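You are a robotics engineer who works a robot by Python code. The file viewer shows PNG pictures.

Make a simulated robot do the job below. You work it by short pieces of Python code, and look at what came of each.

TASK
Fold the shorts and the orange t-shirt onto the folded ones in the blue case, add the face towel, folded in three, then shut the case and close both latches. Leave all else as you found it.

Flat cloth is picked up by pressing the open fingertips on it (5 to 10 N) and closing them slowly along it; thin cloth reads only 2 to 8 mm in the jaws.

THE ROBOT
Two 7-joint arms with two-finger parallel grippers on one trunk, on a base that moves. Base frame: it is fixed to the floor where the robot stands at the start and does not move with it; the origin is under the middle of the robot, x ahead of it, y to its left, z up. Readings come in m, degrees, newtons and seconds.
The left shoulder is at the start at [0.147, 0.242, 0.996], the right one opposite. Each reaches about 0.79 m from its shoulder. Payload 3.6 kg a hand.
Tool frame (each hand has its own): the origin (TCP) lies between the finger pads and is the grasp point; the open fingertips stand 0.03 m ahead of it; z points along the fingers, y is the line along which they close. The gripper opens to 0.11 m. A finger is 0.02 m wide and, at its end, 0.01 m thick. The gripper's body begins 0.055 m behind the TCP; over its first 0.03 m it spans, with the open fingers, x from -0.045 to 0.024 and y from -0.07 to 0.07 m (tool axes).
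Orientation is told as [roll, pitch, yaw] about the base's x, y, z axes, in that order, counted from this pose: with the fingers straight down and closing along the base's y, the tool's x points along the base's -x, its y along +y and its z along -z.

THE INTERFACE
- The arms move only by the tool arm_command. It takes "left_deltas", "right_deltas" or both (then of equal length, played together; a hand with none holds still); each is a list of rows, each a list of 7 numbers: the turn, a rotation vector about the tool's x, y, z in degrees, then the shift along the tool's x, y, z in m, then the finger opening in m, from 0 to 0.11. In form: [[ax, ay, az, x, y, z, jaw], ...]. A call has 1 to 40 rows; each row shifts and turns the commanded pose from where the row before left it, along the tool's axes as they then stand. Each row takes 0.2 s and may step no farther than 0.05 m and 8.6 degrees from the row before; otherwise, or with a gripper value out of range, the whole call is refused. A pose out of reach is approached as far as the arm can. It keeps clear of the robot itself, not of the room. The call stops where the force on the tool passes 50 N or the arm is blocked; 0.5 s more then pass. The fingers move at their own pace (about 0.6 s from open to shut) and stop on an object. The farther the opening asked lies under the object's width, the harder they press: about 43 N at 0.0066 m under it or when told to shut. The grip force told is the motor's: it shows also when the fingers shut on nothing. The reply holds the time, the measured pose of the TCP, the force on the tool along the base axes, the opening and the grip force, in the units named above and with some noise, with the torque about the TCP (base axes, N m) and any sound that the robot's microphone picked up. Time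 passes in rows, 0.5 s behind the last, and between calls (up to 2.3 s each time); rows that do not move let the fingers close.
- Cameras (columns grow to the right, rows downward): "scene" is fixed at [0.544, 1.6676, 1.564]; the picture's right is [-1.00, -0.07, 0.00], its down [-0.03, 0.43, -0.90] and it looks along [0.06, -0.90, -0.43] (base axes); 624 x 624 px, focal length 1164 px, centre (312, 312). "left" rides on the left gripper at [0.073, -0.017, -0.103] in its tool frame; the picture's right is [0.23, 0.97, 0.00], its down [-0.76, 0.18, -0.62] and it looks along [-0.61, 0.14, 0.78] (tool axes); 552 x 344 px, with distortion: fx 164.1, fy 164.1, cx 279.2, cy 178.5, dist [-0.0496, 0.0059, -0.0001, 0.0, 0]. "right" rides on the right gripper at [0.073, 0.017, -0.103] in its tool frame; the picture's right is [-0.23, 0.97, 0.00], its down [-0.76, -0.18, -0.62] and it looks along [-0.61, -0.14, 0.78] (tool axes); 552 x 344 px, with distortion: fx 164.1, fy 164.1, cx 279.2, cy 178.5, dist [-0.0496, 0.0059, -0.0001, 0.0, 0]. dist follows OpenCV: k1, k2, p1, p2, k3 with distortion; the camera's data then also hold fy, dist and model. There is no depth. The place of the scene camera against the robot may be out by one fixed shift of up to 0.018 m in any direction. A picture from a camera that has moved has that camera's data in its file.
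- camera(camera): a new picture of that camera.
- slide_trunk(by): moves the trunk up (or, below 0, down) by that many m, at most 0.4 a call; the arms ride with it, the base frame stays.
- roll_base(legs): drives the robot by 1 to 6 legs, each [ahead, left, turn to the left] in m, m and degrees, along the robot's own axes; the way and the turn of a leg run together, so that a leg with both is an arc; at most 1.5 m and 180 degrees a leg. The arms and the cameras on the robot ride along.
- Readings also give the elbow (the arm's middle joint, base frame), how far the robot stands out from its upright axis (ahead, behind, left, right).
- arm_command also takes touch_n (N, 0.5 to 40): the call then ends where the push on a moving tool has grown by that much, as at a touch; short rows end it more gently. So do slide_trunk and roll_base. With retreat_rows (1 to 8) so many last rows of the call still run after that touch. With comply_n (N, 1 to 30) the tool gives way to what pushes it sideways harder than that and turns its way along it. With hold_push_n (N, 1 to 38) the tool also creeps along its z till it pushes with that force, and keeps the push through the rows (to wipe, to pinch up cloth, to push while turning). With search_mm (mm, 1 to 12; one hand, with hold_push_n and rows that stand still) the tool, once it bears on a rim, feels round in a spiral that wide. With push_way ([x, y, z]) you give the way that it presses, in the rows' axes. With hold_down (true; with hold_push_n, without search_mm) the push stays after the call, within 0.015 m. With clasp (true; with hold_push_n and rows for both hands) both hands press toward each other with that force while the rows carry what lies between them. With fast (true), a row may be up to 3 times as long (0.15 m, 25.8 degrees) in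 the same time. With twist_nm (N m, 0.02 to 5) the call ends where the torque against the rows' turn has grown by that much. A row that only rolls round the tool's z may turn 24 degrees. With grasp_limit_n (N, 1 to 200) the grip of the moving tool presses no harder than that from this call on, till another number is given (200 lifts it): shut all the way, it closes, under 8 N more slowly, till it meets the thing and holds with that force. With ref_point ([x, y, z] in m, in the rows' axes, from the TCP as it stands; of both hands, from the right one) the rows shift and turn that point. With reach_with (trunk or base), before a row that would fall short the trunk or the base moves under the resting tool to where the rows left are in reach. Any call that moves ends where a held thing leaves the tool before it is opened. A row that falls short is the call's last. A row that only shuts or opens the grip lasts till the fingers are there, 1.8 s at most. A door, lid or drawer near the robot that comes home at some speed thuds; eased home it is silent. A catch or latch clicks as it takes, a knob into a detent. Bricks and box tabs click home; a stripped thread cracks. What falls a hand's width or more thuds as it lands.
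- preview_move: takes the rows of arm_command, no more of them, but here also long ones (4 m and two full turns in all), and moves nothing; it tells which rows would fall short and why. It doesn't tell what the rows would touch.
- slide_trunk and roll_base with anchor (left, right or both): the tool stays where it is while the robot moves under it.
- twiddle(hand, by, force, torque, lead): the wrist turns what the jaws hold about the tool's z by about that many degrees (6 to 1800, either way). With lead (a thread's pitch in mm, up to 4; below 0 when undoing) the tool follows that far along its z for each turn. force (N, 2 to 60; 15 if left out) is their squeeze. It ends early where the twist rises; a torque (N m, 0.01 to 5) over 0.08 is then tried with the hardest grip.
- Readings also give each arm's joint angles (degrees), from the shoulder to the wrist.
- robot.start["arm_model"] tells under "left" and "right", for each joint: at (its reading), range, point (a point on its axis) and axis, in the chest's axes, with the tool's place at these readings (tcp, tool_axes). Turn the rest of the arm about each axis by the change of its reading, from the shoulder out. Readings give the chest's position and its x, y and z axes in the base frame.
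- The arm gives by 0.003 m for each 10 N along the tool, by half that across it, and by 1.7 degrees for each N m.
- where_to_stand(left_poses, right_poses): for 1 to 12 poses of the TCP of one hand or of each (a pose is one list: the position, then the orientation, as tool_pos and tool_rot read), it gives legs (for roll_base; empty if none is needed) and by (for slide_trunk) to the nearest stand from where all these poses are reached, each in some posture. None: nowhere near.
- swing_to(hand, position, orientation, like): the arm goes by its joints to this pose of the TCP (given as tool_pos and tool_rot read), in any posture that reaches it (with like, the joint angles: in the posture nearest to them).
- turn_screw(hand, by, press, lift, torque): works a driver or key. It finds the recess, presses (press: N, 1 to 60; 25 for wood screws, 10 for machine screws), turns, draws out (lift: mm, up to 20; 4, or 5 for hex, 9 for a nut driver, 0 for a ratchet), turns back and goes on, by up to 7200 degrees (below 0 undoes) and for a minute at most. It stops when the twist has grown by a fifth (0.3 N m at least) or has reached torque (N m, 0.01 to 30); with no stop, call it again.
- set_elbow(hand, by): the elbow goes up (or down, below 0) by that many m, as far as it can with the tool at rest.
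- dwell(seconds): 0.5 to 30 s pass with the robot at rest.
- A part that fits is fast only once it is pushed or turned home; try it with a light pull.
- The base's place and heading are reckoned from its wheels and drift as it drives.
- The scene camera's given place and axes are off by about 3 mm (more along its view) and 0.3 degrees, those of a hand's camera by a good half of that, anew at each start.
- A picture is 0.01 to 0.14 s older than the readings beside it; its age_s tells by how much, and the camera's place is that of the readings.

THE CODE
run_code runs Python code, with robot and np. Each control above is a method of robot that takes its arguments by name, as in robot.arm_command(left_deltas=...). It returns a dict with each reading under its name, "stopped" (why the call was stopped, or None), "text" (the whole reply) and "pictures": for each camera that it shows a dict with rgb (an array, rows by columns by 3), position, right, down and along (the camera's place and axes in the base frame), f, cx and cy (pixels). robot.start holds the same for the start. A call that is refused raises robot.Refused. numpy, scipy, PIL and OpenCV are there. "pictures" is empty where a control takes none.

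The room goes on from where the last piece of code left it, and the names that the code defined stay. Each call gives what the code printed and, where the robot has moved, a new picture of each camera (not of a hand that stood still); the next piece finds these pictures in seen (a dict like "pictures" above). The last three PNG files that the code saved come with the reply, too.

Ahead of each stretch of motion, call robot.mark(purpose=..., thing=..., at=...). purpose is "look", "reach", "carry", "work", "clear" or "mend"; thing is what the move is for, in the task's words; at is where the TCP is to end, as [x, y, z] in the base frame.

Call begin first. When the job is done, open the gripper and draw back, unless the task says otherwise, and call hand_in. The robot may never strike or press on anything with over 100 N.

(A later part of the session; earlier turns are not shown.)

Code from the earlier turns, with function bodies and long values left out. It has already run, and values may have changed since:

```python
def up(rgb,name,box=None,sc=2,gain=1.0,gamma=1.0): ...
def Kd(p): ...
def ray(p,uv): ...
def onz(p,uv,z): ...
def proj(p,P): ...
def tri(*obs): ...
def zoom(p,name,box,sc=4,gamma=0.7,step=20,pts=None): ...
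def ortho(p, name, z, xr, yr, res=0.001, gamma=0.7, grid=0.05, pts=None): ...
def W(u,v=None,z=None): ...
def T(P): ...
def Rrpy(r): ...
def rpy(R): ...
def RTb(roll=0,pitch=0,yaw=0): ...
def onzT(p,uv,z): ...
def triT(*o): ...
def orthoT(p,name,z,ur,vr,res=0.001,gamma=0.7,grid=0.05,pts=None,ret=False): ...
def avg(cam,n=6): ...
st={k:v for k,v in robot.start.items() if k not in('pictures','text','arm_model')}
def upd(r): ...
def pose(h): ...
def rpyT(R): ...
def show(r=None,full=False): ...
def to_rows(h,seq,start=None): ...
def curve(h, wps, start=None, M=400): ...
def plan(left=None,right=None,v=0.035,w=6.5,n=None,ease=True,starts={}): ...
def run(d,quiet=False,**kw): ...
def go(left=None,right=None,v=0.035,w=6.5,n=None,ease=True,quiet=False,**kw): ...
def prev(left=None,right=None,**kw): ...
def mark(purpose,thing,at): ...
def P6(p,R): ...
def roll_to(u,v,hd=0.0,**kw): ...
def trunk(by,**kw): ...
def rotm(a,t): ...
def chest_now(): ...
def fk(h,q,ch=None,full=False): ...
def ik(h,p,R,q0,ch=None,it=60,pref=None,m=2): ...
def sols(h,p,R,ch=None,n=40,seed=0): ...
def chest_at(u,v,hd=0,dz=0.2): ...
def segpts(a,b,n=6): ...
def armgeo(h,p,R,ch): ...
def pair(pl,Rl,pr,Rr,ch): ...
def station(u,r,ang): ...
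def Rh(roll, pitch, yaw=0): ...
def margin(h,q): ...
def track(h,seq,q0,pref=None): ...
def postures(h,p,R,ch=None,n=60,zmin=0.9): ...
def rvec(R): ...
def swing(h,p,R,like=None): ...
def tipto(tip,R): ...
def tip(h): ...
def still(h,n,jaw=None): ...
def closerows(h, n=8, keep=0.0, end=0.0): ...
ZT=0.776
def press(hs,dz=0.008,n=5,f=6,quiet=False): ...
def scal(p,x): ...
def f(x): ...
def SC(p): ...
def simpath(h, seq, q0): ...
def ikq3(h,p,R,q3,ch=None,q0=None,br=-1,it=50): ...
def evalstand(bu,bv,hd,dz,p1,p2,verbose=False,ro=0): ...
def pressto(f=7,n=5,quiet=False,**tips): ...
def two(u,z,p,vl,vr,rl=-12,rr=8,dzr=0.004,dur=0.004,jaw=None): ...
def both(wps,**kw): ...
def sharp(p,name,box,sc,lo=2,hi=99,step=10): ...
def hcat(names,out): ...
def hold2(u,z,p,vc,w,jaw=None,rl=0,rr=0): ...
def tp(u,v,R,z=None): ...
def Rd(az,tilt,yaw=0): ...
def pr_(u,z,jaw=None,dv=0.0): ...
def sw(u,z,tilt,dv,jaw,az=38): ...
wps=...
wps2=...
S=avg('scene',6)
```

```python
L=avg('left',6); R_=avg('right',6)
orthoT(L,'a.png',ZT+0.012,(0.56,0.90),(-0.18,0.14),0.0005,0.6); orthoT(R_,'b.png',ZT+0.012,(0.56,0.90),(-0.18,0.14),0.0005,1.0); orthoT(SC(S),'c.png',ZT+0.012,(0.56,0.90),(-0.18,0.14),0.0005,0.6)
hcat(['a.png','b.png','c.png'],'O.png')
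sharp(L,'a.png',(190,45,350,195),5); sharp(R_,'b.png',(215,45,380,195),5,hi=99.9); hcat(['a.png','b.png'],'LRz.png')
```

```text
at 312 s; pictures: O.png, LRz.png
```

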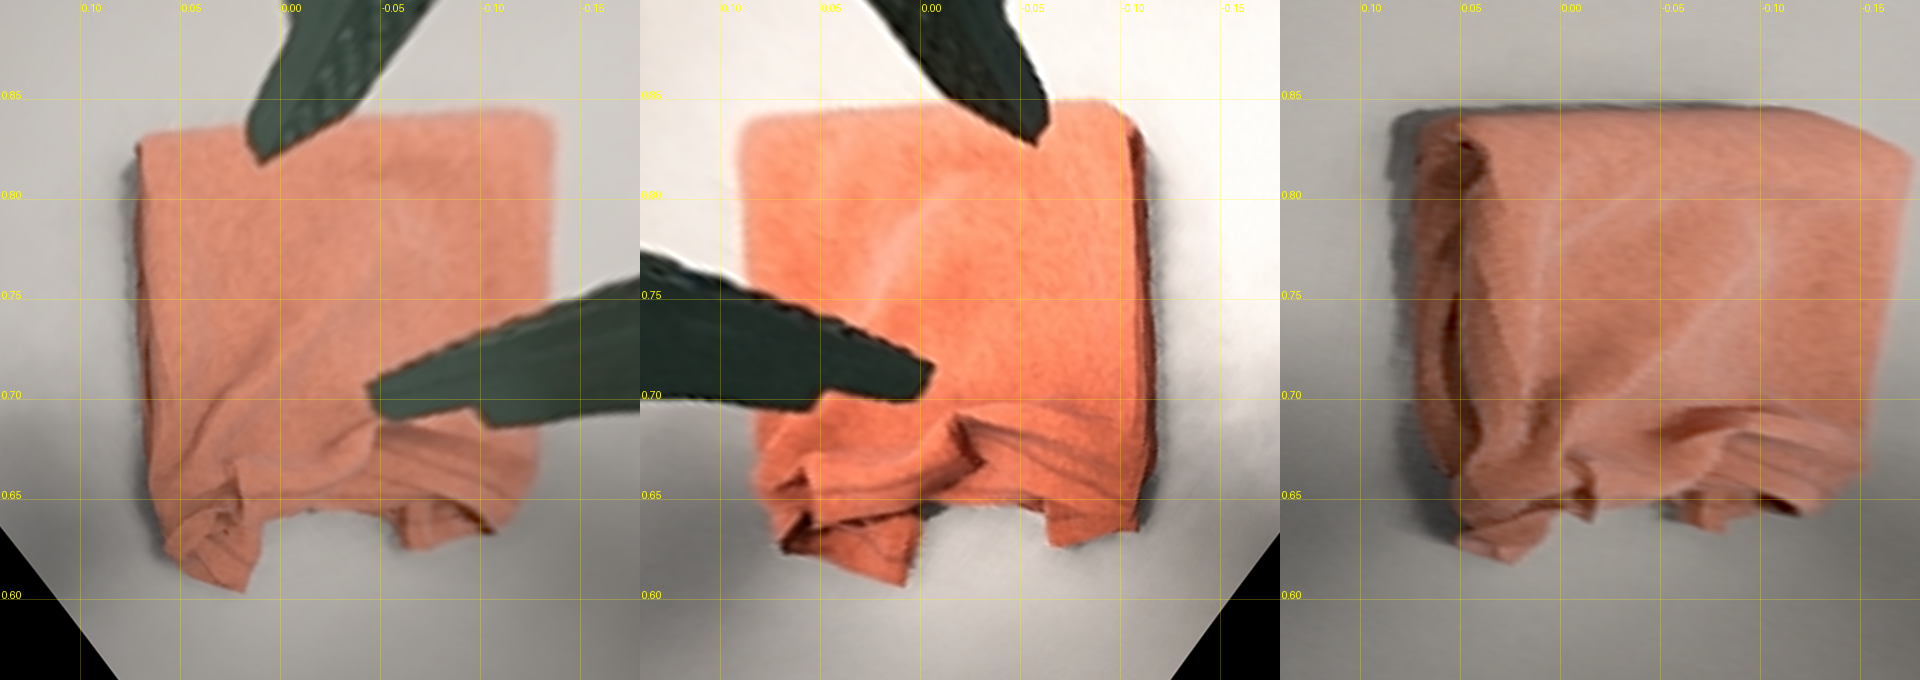

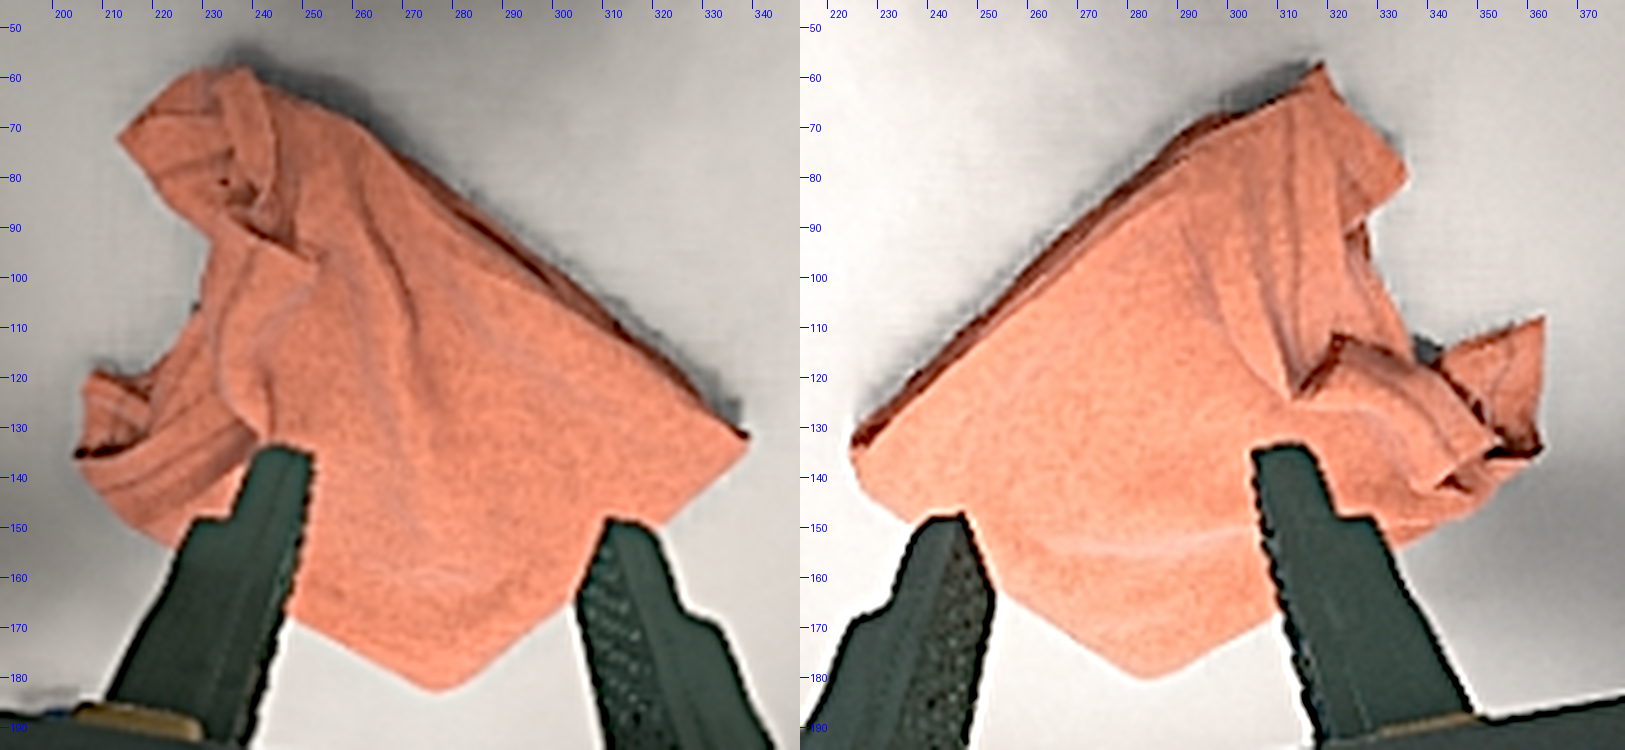

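```python
Rl=Rh(-12,2,-90);Rr=Rh(8,2,90)
ul,ur=0.832+0.008-0.025,0.846+0.008-0.025
vl,vr=0.044,-0.090
appr=dict(left=[(tipto([0.785,vl+0.012,ZT+0.10],Rl),Rh(-12,-3,-85),0.05),(tipto([ul,vl,ZT+0.045],Rl),Rl,0.05),(tipto([ul,vl,ZT+0.024],Rl),Rl,0.05)],
          right=[(tipto([0.797,vr-0.012,ZT+0.104],Rr),Rh(8,-3,85),0.05),(tipto([ur,vr,ZT+0.049],Rr),Rr,0.05),(tipto([ur,vr,ZT+0.028],Rr),Rr,0.05)])
r=prev(**appr)
q={}
for h in('left','right'):
    o=simpath(h,[(w[0],w[1],None) for w in appr[h]],st[h+'_joint angles']); q[h]=o[-1][0]; print(h,o[-1][0].round(0),o[-1][1],o[-1][2].round(2))
lay=[(0.905,1.10,-20),(0.905,1.03,-24),(0.915,0.967,-26),(0.882,0.905,-26),(0.85,0.878,-22),(0.80,0.855,-12),(0.772,0.835,-2),(0.758,0.82,4)]
for (bu,bv,hd,dz) in [(0.35,-0.28,-10,0.295),(0.35,-0.30,0,0.295),(0.33,-0.25,-15,0.295),(0.35,-0.33,-10,0.295),(0.33,-0.33,-10,0.25)]:
    ch=chest_at(bu,bv,hd,dz); print('stand',bu,bv,hd,dz)
    for k,h in enumerate(('left','right')):
        seq=[]
        for t in np.linspace(0,1,5):
            w=two(0.81,0.80+0.30*t,-15*t,vl,vr)[k]; seq.append((w[0],w[1],chest_at(0.225,-0.03,0,0.143+(dz-0.143)*t)))
        for t in np.linspace(0,1,5):
            w=two(0.81+0.09*t,1.10,-15,vl-0.402*t,vr-0.402*t)[k]; seq.append((w[0],w[1],chest_at(0.225+(bu-0.225)*t,-0.03+(bv+0.03)*t,hd*t,dz)))
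        for u,z,p in lay:
            w=two(u,z,p,vl-0.402,vr-0.402)[k]; seq.append((w[0],w[1],ch))
        o=simpath(h,seq,q[h])
        print('  ',h,'err',round(max(x[1] for x in o),4),'marg',[round(margin(h,x[0])) for x in o],'elb v',round(min(x[2][1] for x in o),2),'elb z',round(min(x[2][2] for x in o),2))
```

```text
8 rows: every row is in reach
left [ 89.  18. -95.  64. 118. -83. -21.] 6.521559136267675e-06 [0.61 0.28 1.08]
right [ 83.  10. -78.  54. 108. -99. -18.] 9.07353552633883e-06 [ 0.61 -0.3   1.05]
stand 0.35 -0.28 -10 0.295
   left err 0.0003 marg [44, 45, 45, 45, 45, 45, 44, 43, 41, 38, 39, 38, 36, 34, 33, 33, 34, 33] elb v -0.07 elb z 1.08
   right err 0.0003 marg [38, 39, 39, 39, 39, 39, 42, 44, 46, 48, 50, 52, 49, 52, 53, 55, 53, 50] elb v -0.7 elb z 1.05
stand 0.35 -0.3 0 0.295
   left err 0.0003 marg [44, 45, 45, 45, 45, 45, 41, 37, 32, 27, 28, 28, 25, 25, 25, 26, 25, 24] elb v -0.08 elb z 1.08
   right err 0.0003 marg [38, 39, 39, 39, 39, 39, 45, 51, 56, 55, 51, 48, 53, 51, 49, 47, 52, 57] elb v -0.73 elb z 1.05
stand 0.33 -0.25 -15 0.295
   left err 0.0003 marg [44, 45, 45, 45, 45, 45, 44, 43, 41, 39, 39, 39, 36, 34, 33, 33, 35, 34] elb v -0.07 elb z 1.08
   right err 0.0003 marg [38, 39, 39, 39, 39, 39, 40, 40, 40, 38, 41, 43, 40, 44, 46, 48, 45, 42] elb v -0.66 elb z 1.05
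stand 0.35 -0.33 -10 0.295
   left err 0.0003 marg [44, 45, 45, 45, 45, 45, 46, 47, 47, 46, 45, 41, 39, 36, 35, 34, 33, 34] elb v -0.07 elb z 1.08
   right err 0.0003 marg [38, 39, 39, 39, 39, 39, 40, 41, 41, 42, 44, 46, 44, 46, 47, 49, 47, 44] elb v -0.72 elb z 1.05
stand 0.33 -0.33 -10 0.25
   left err 0.0002 marg [44, 45, 47, 47, 46, 46, 47, 47, 48, 47, 47, 43, 41, 37, 36, 36, 36, 36] elb v -0.06 elb z 1.08
   right err 0.0002 marg [38, 40, 41, 41, 41, 41, 41, 41, 41, 41, 43, 45, 44, 47, 49, 50, 48, 47] elb v -0.74 elb z 1.05
at 312 s; pictures: scene
```

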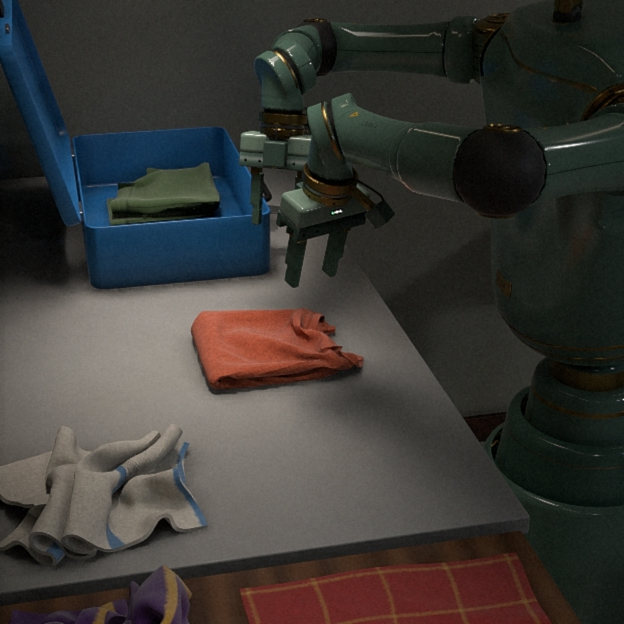

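```python
mark('reach','orange t-shirt',[ul,vl,ZT+0.04])
r=go(**appr)
L=avg('left',4); R_=avg('right',4); S=avg('scene',4)
sharp(L,'a.png',(170,60,390,210),4); sharp(R_,'b.png',(170,60,390,210),4,hi=99.9); hcat(['a.png','b.png'],'LRz.png'); sharp(S,'Sz.png',(150,270,380,410),5)
```

```text
| left joints allow a turn about the tool's z of: [150.0, -220.0]
  | right joints allow a turn about the tool's z of: [210.0, -150.0]
L [0.8169 0.0495 0.83  ] [ -1.6 -11.9 -90.3] F [ 0.1 -0.   0.3] gap 0.0513 gf 0.0 elb [0.61 0.28 1.08] q [90, 18, -96, 64, 118, -83, -22]
R [ 0.8308 -0.0945  0.8337] [ 1.9 -8.2 89.8] F [0.1 0.1 0.4] gap 0.0499 gf 0.0 elb [ 0.61 -0.3   1.05] q [82, 10, -79, 55, 108, -98, -17]
base [ 0.225 -0.031] -0.1 chest [ 0.292 -0.029  1.147] out [0.67, 0.32, 0.38, 0.34] t 314.3
at 314 s; pictures: scene, right, left, LRz.png, Sz.png
```

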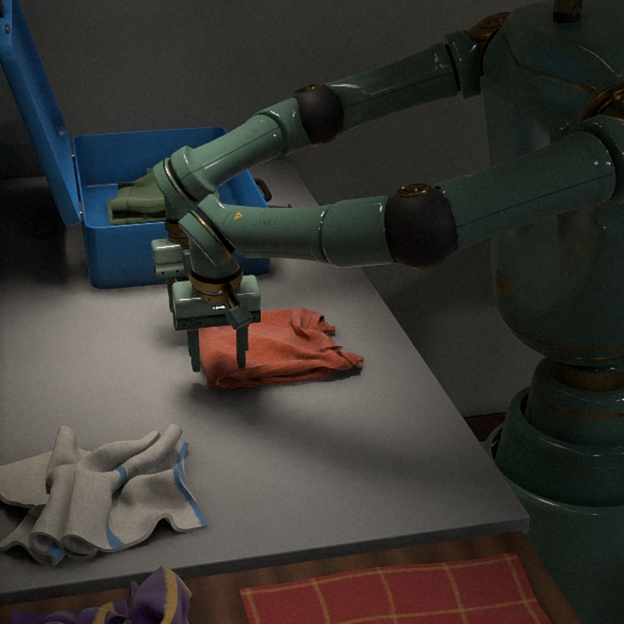

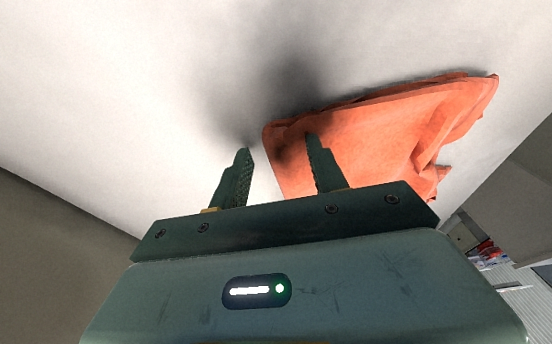

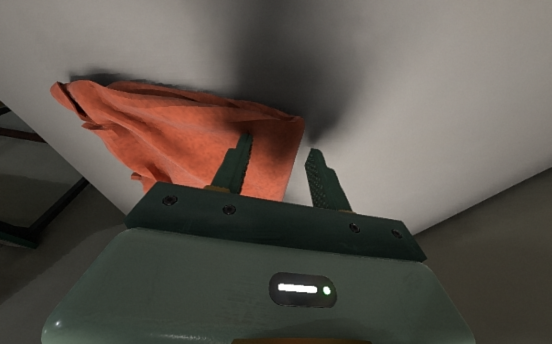

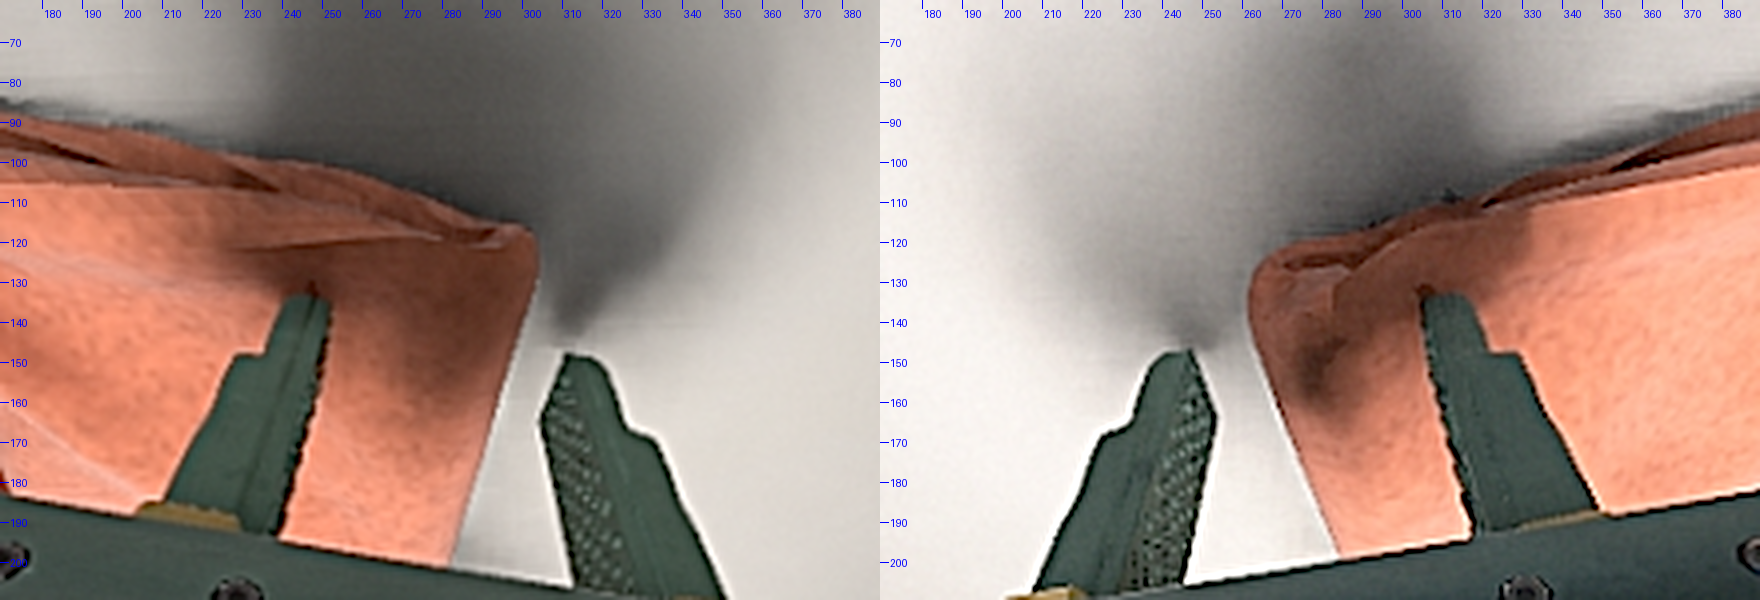

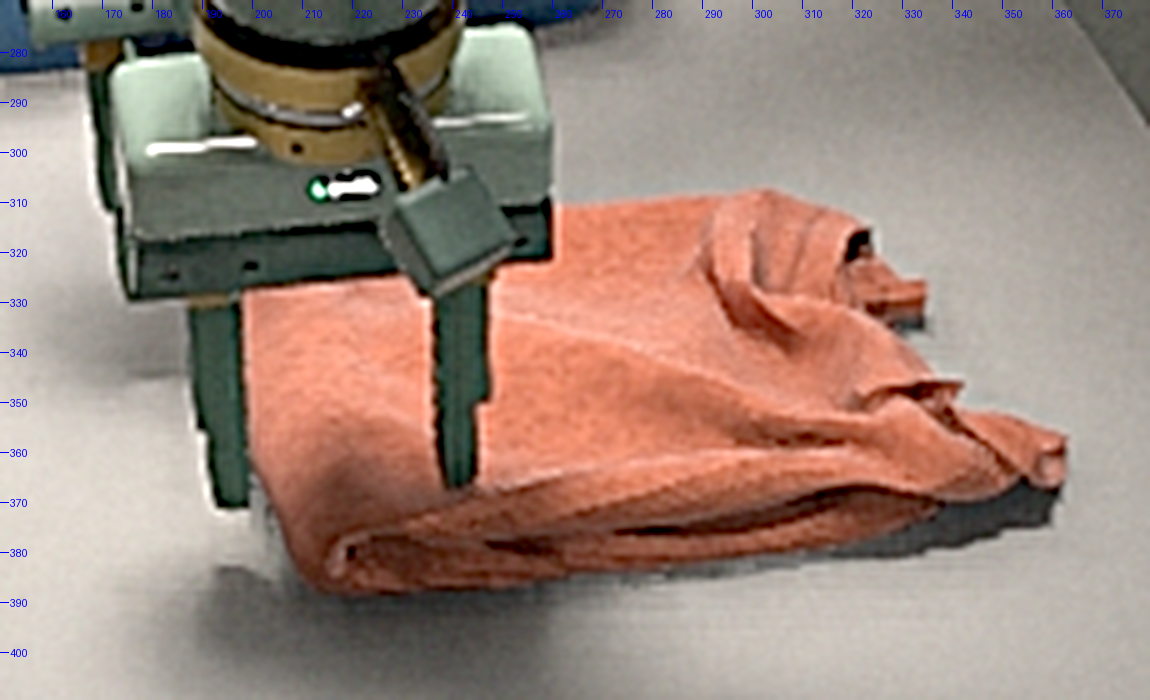

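```python
mark('work','orange t-shirt',[ul-0.02,vl,ZT+0.035])
r=press(['left','right'],dz=0.014,n=5,f=6)
r=run({'left_deltas':closerows('left',8,-0.7),'right_deltas':closerows('right',8,0.7)},hold_push_n=6)
print(tip('left'),tip('right'))
L=avg('left',4); R_=avg('right',4); S=avg('scene',4)
sharp(L,'a.png',(170,60,390,210),4); sharp(R_,'b.png',(170,60,390,210),4,hi=99.9); hcat(['a.png','b.png'],'LRz.png'); sharp(S,'Sz.png',(150,270,380,410),5)
```

```text
| left joints allow a turn about the tool's z of: [150.0, -220.0]
  | right joints allow a turn about the tool's z of: [200.0, -150.0]
L [0.8162 0.0458 0.8124] [ -1.8 -11.9 -90.2] F [-0.1  0.4  5.3] gap 0.0513 gf 0.0 elb [0.61 0.27 1.07] q [88, 16, -96, 62, 117, -81, -23]
R [ 0.8293 -0.0913  0.817 ] [ 2.  -8.2 89.8] F [ 0.8 -1.   5.9] gap 0.0497 gf 0.0 elb [ 0.61 -0.29  1.04] q [81, 9, -79, 52, 106, -96, -19]
base [ 0.225 -0.031] -0.1 chest [ 0.292 -0.029  1.147] out [0.67, 0.32, 0.37, 0.33] t 315.9
tips [array([0.8153, 0.0396, 0.7831]), array([ 0.8282, -0.087 ,  0.7873])]
  | left joints allow a turn about the tool's z of: [160.0, -220.0]
  | right joints allow a turn about the tool's z of: [190.0, -160.0]
L [0.7987 0.0451 0.813 ] [ -1.4 -12.2 -90.3] F [1.3 0.  7.7] gap 0.008 gf 18.6 elb [0.61 0.29 1.07] q [88, 19, -96, 69, 114, -80, -19]
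R [ 0.8129 -0.0906  0.8185] [ 1.7 -8.  90. ] F [1.5 1.3 7.3] gap 0.0078 gf 20.1 elb [ 0.6  -0.31  1.04] q [80, 12, -80, 60, 106, -97, -14]
base [ 0.225 -0.031] -0.1 chest [ 0.292 -0.029  1.147] out [0.65, 0.32, 0.39, 0.35] t 318.3
[0.79797032 0.03878538 0.78368628] [ 0.81200338 -0.08642628  0.78880503]
at 320 s; pictures: scene, right, left, LRz.png, Sz.png
```

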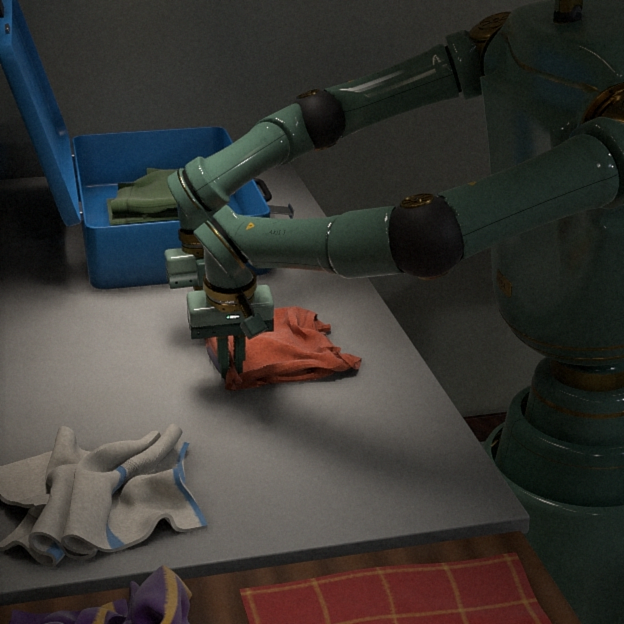

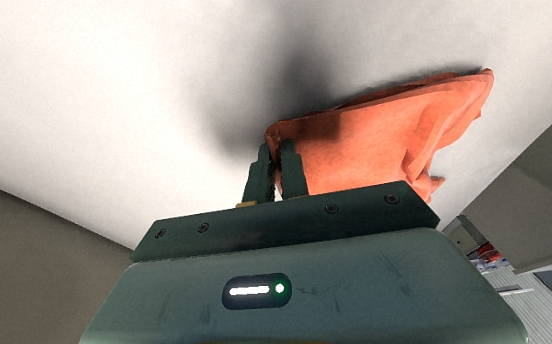

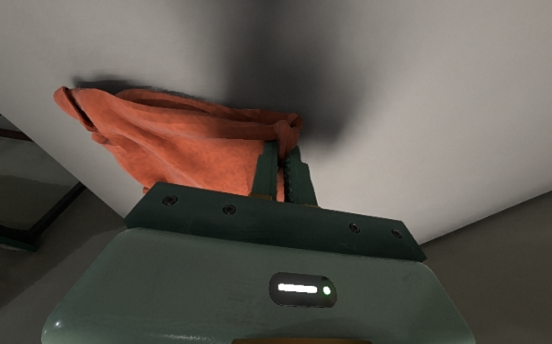

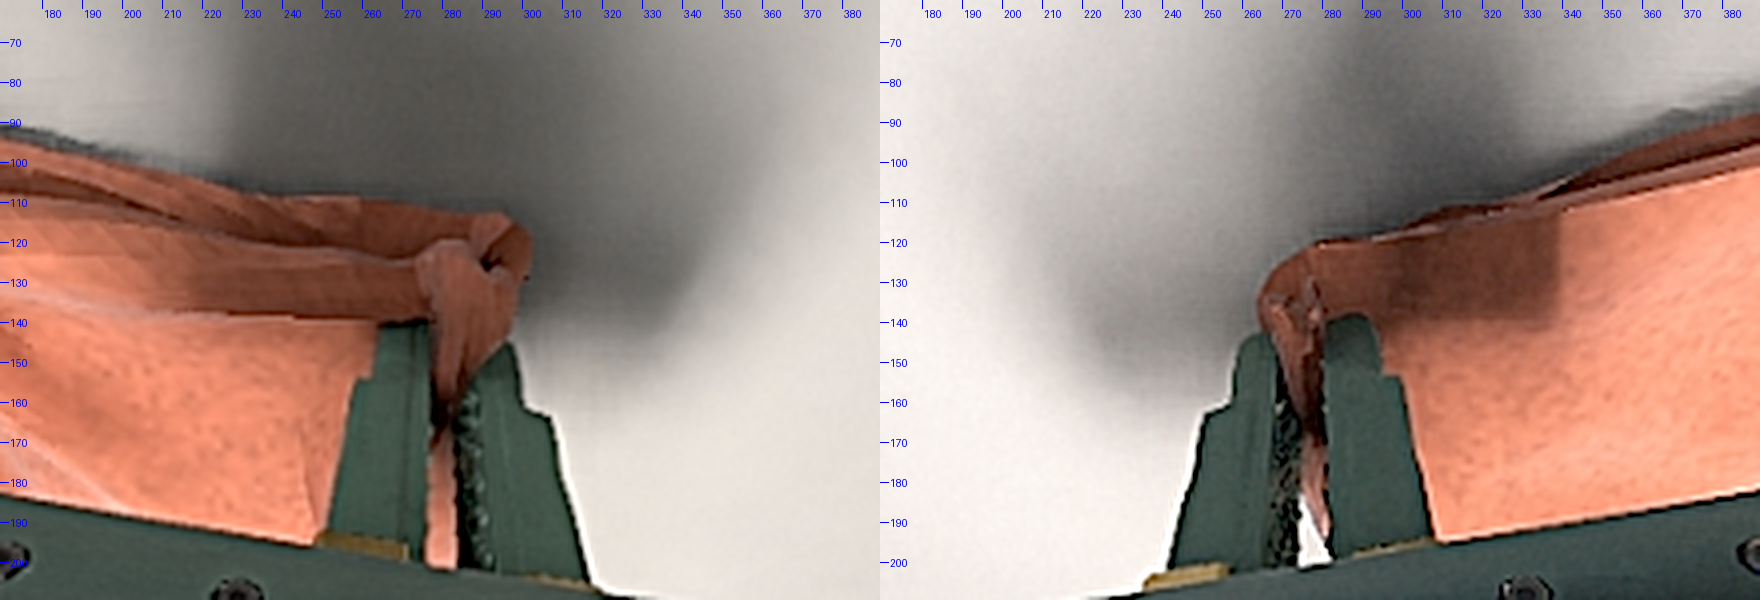

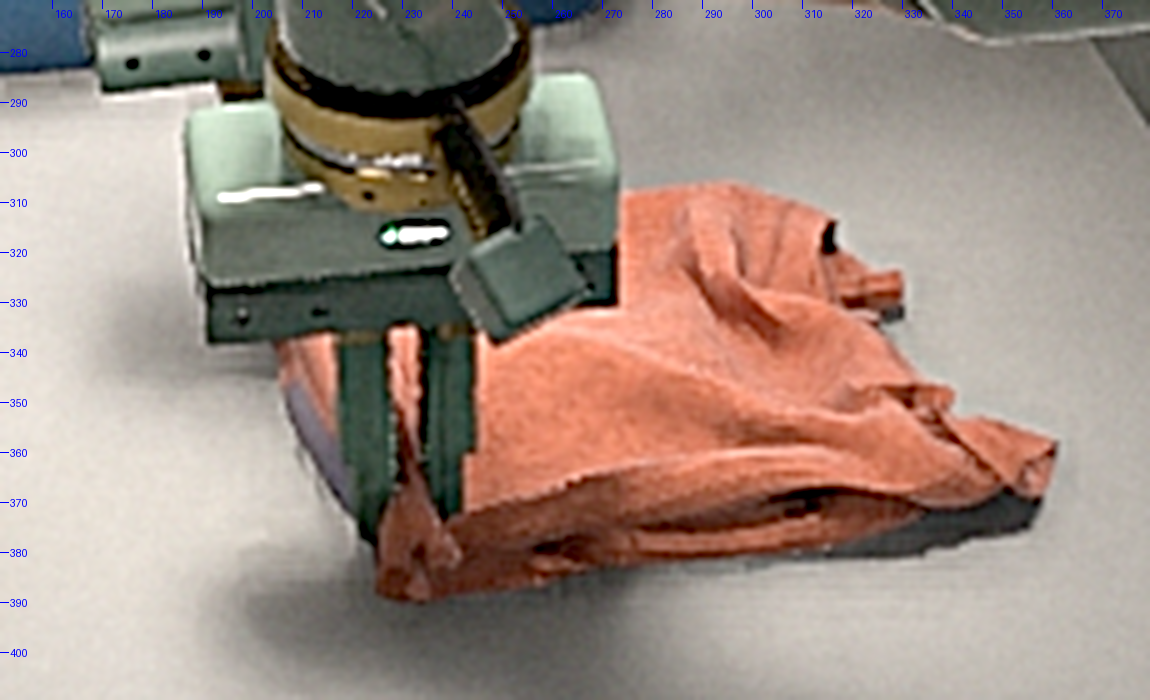

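```python
vl,vr=0.0395,-0.087
mark('carry','orange t-shirt',[0.80,vl,1.14])
def tw(u,z,p,dv=0,jaw=None): return two(u,z,p,vl+dv,vr+dv,dur=0.006,jaw=jaw)
r=both([tw(0.802,0.82,0),tw(0.795,0.89,-4),tw(0.80,0.96,-10)],v=0.03)
L=avg('left',3); R_=avg('right',3); S=avg('scene',4)
sharp(S,'Sz.png',(130,190,380,410),5)
```

```text
8 rows: every row is in reach
  | left joints allow a turn about the tool's z of: [180.0, -210.0]
  | right joints allow a turn about the tool's z of: [200.0, -190.0]
L [0.7891 0.0451 0.9863] [  9.8 -11.7 -90.2] F [ 0.2 -0.3 -0.5] gap 0.0076 gf 16.1 elb [0.6  0.33 1.18] q [108, 27, -95, 91, 118, -87, 0]
R [ 0.8011 -0.0913  0.9902] [-9.7 -8.1 89.9] F [-0.2  0.8 -0.1] gap 0.0078 gf 19.2 elb [ 0.61 -0.36  1.13] q [97, 21, -78, 84, 114, -107, 7]
base [ 0.225 -0.031] -0.1 chest [ 0.293 -0.029  1.146] out [0.62, 0.32, 0.42, 0.39] t 321.6
at 323 s; pictures: scene, right, left, Sz.png
```

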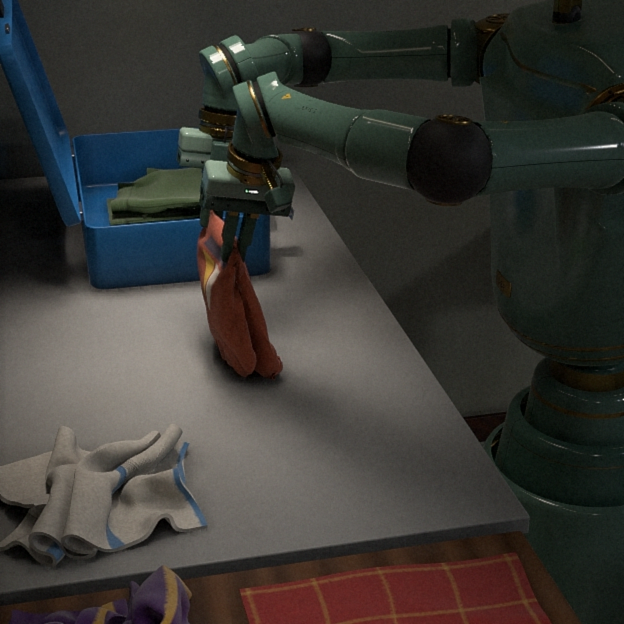

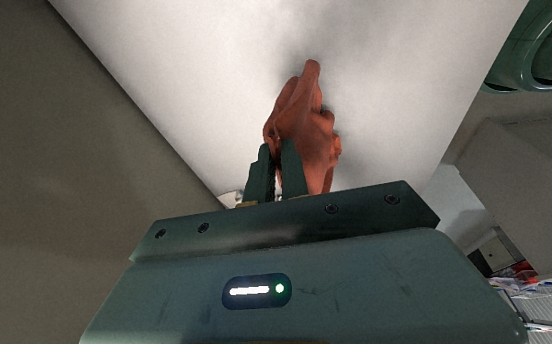

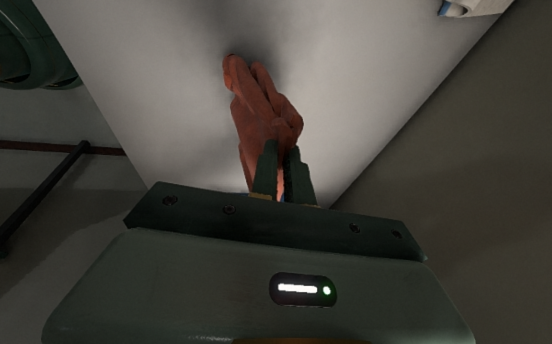

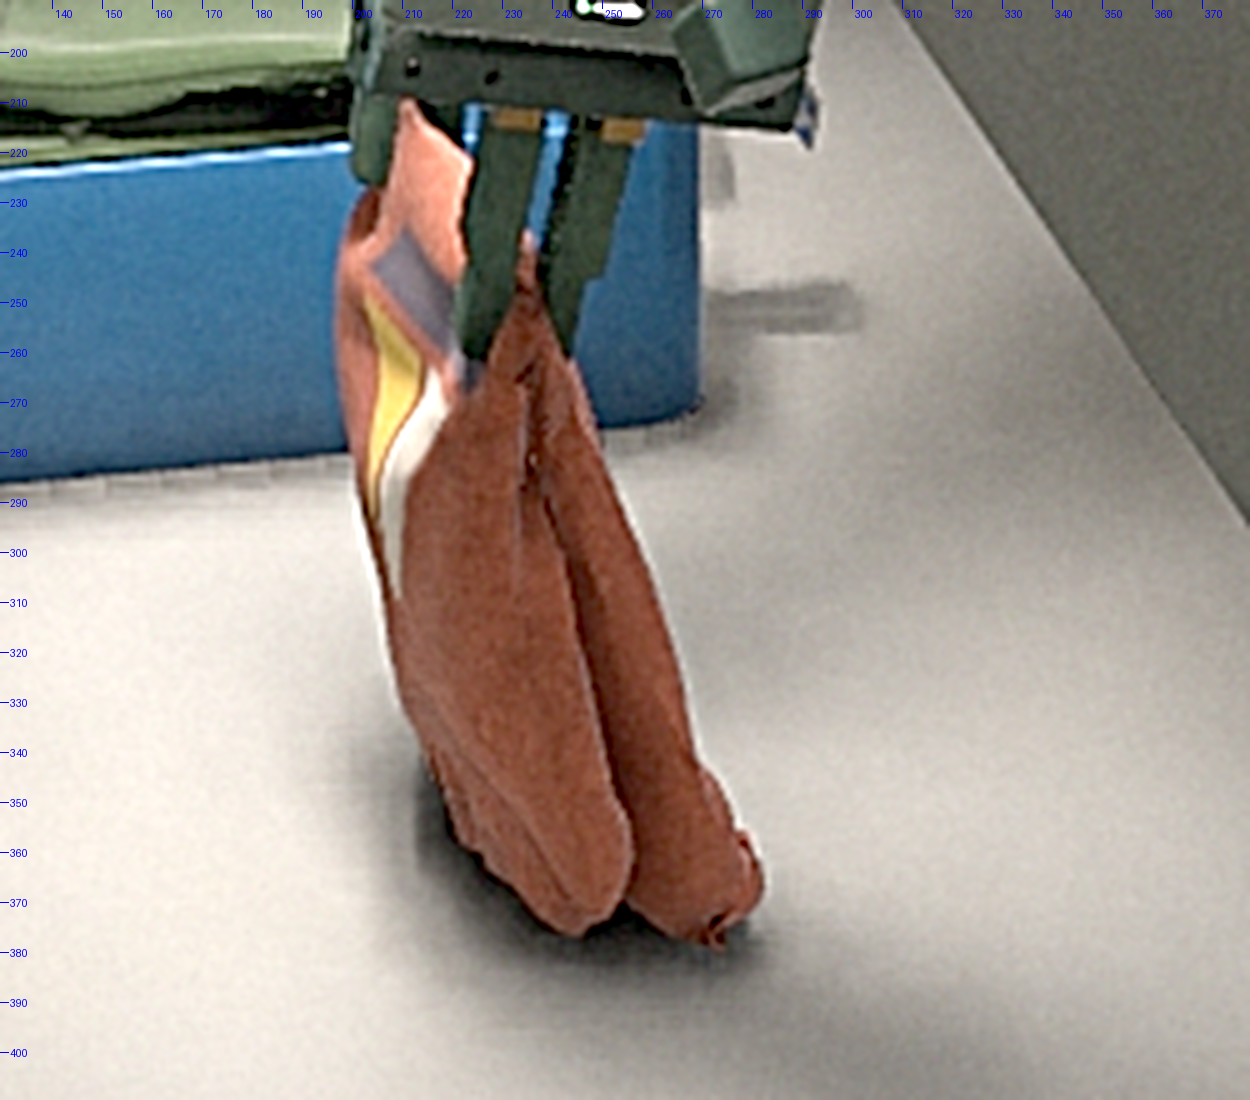

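```python
r=trunk(0.152)
print(tip('left'),tip('right'))
L=avg('left',3); R_=avg('right',3); S=avg('scene',4)
sharp(S,'Sz.png',(130,90,380,320),5)
sharp(L,'a.png',(190,40,370,210),5); sharp(R_,'b.png',(190,40,370,210),5,hi=99.9); hcat(['a.png','b.png'],'LRz.png')
```

```text
L [0.7898 0.0448 1.1365] [  9.8 -11.8 -89.9] F [-0.1  0.  -0.6] gap 0.0076 gf 17.1 elb [0.57 0.3  1.29] q [92, 22, -82, 78, 115, -97, -4]
R [ 0.8019 -0.0912  1.1409] [-9.9 -7.9 90. ] F [-0.  -0.1  0.2] gap 0.0078 gf 19.6 elb [ 0.57 -0.33  1.28] q [89, 16, -76, 70, 112, -107, -2]
base [ 0.225 -0.031] -0.1 chest [ 0.25  -0.029  1.299] out [0.62, 0.32, 0.4, 0.37] t 325.0
travel [-0.412, 0.351]
[0.79490857 0.03879669 1.10756249] [ 0.80702971 -0.08715081  1.1116272 ]
at 326 s; pictures: scene, right, left, Sz.png, LRz.png
```

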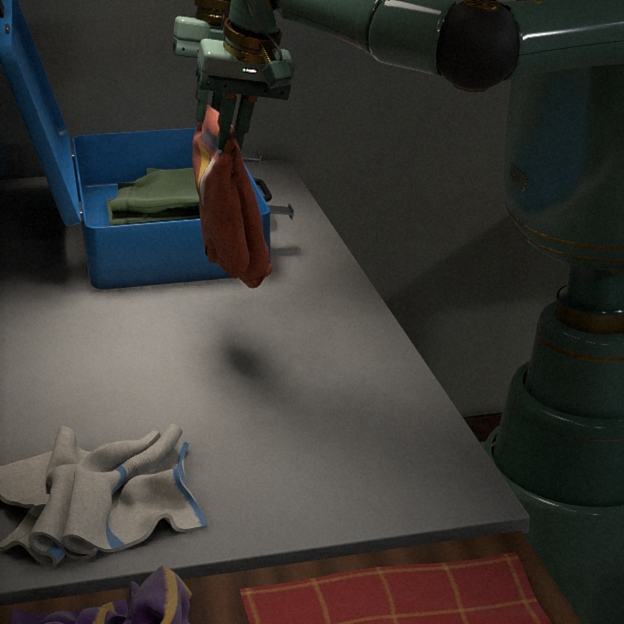

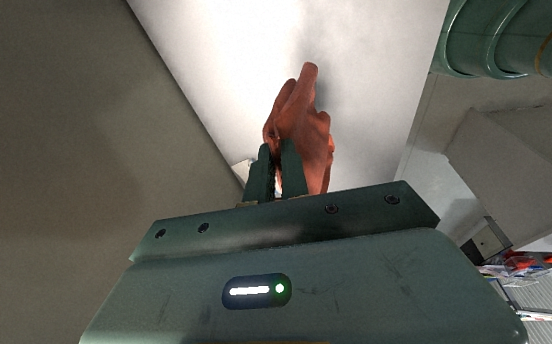

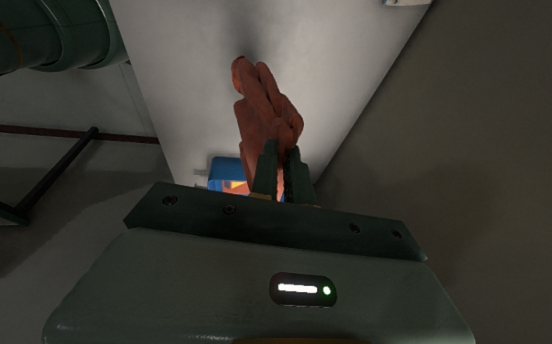

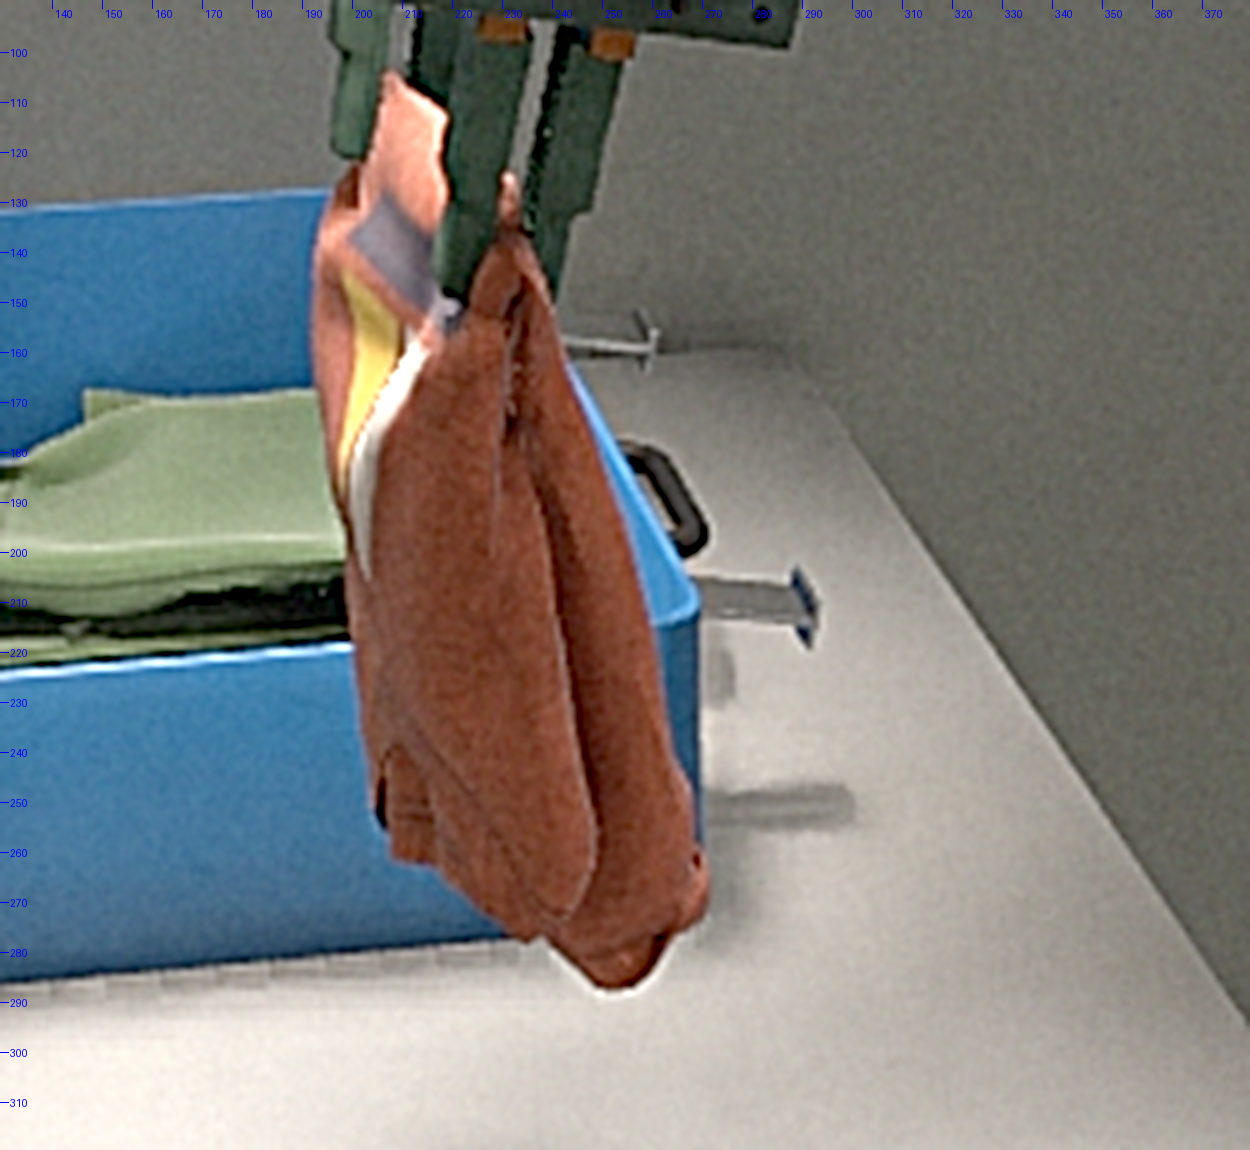

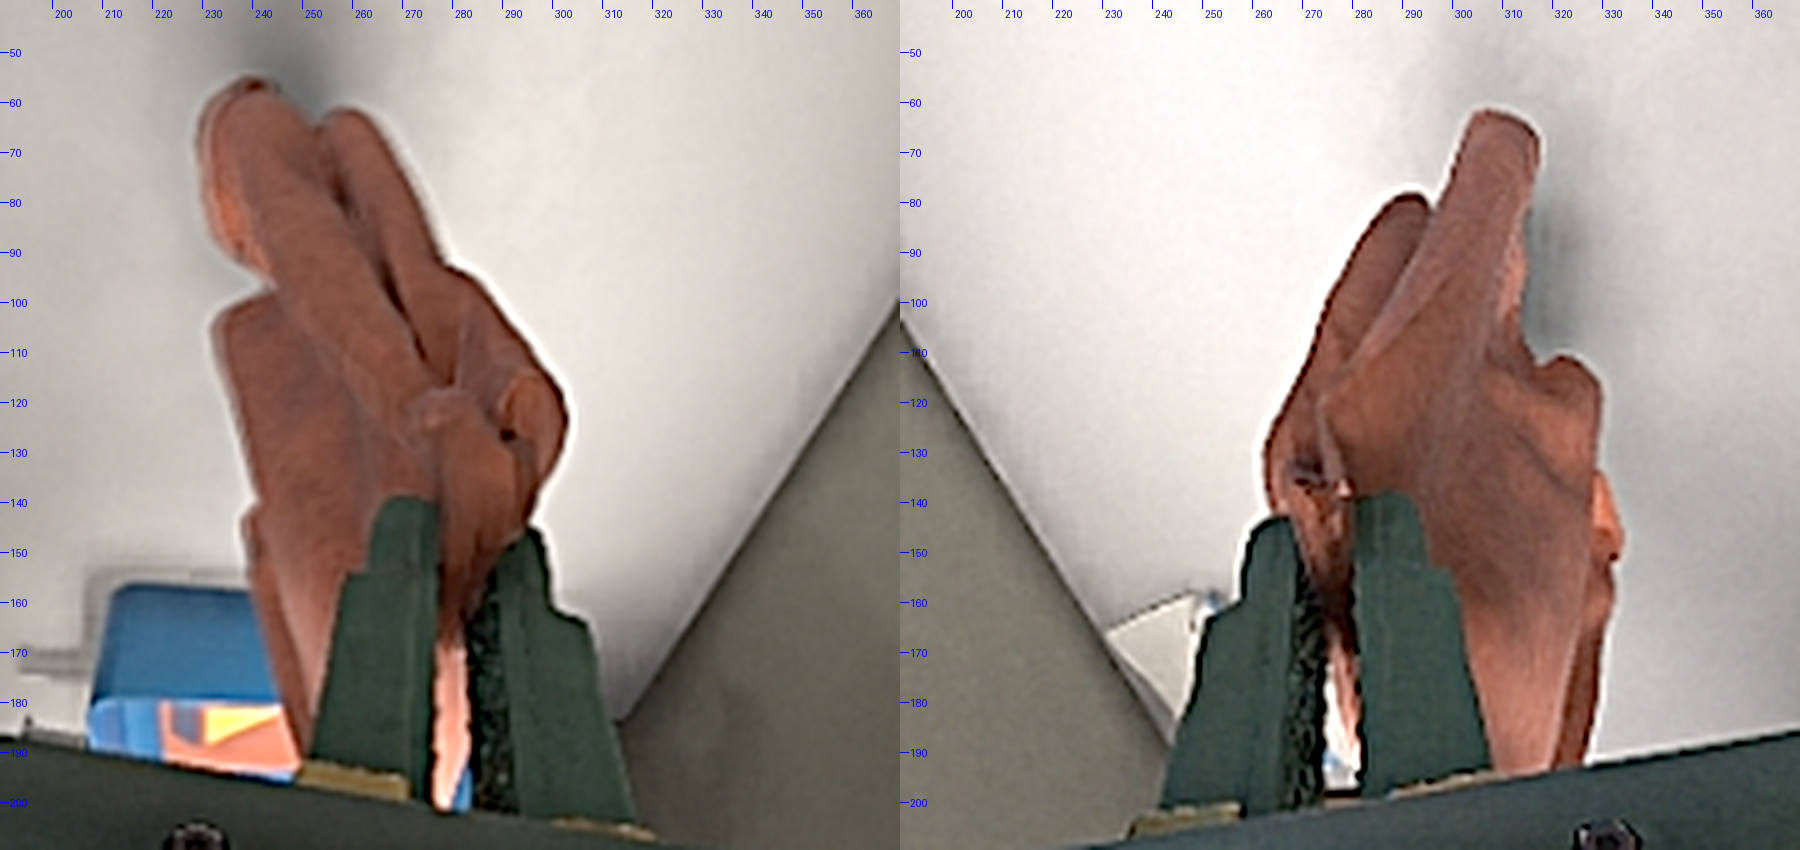

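```python
mark('carry','orange t-shirt',[0.90,-0.26,1.137])
r=roll_to(0.335,-0.33,0)
print(tip('left'),tip('right'))
L=avg('left',6); R_=avg('right',6); S=avg('scene',4)
orthoT(L,'a.png',0.795,(0.62,1.04),(-0.70,-0.24),0.0006,0.6); orthoT(R_,'b.png',0.795,(0.62,1.04),(-0.70,-0.24),0.0006,1.0); hcat(['a.png','b.png'],'O.png')
```

```text
L [ 0.8994 -0.2476  1.1375] [  9.9 -11.7 -89.9] F [-0.4 -0.4 -0.5] gap 0.0076 gf 17.4 elb [0.68 0.01 1.29] q [92, 22, -82, 78, 115, -97, -4]
R [ 0.9117 -0.3839  1.1416] [-9.9 -7.9 90.1] F [-0.   0.2  0.3] gap 0.0078 gf 19.5 elb [ 0.69 -0.62  1.28] q [89, 16, -76, 70, 112, -107, -2]
base [ 0.336 -0.322] -0.1 chest [ 0.36  -0.322  1.299] out [0.62, 0.32, 0.4, 0.37] t 328.9
[ 0.90455087 -0.25359115  1.10856075] [ 0.91684475 -0.37985864  1.1123272 ]
at 331 s; pictures: scene, right, left, O.png
```

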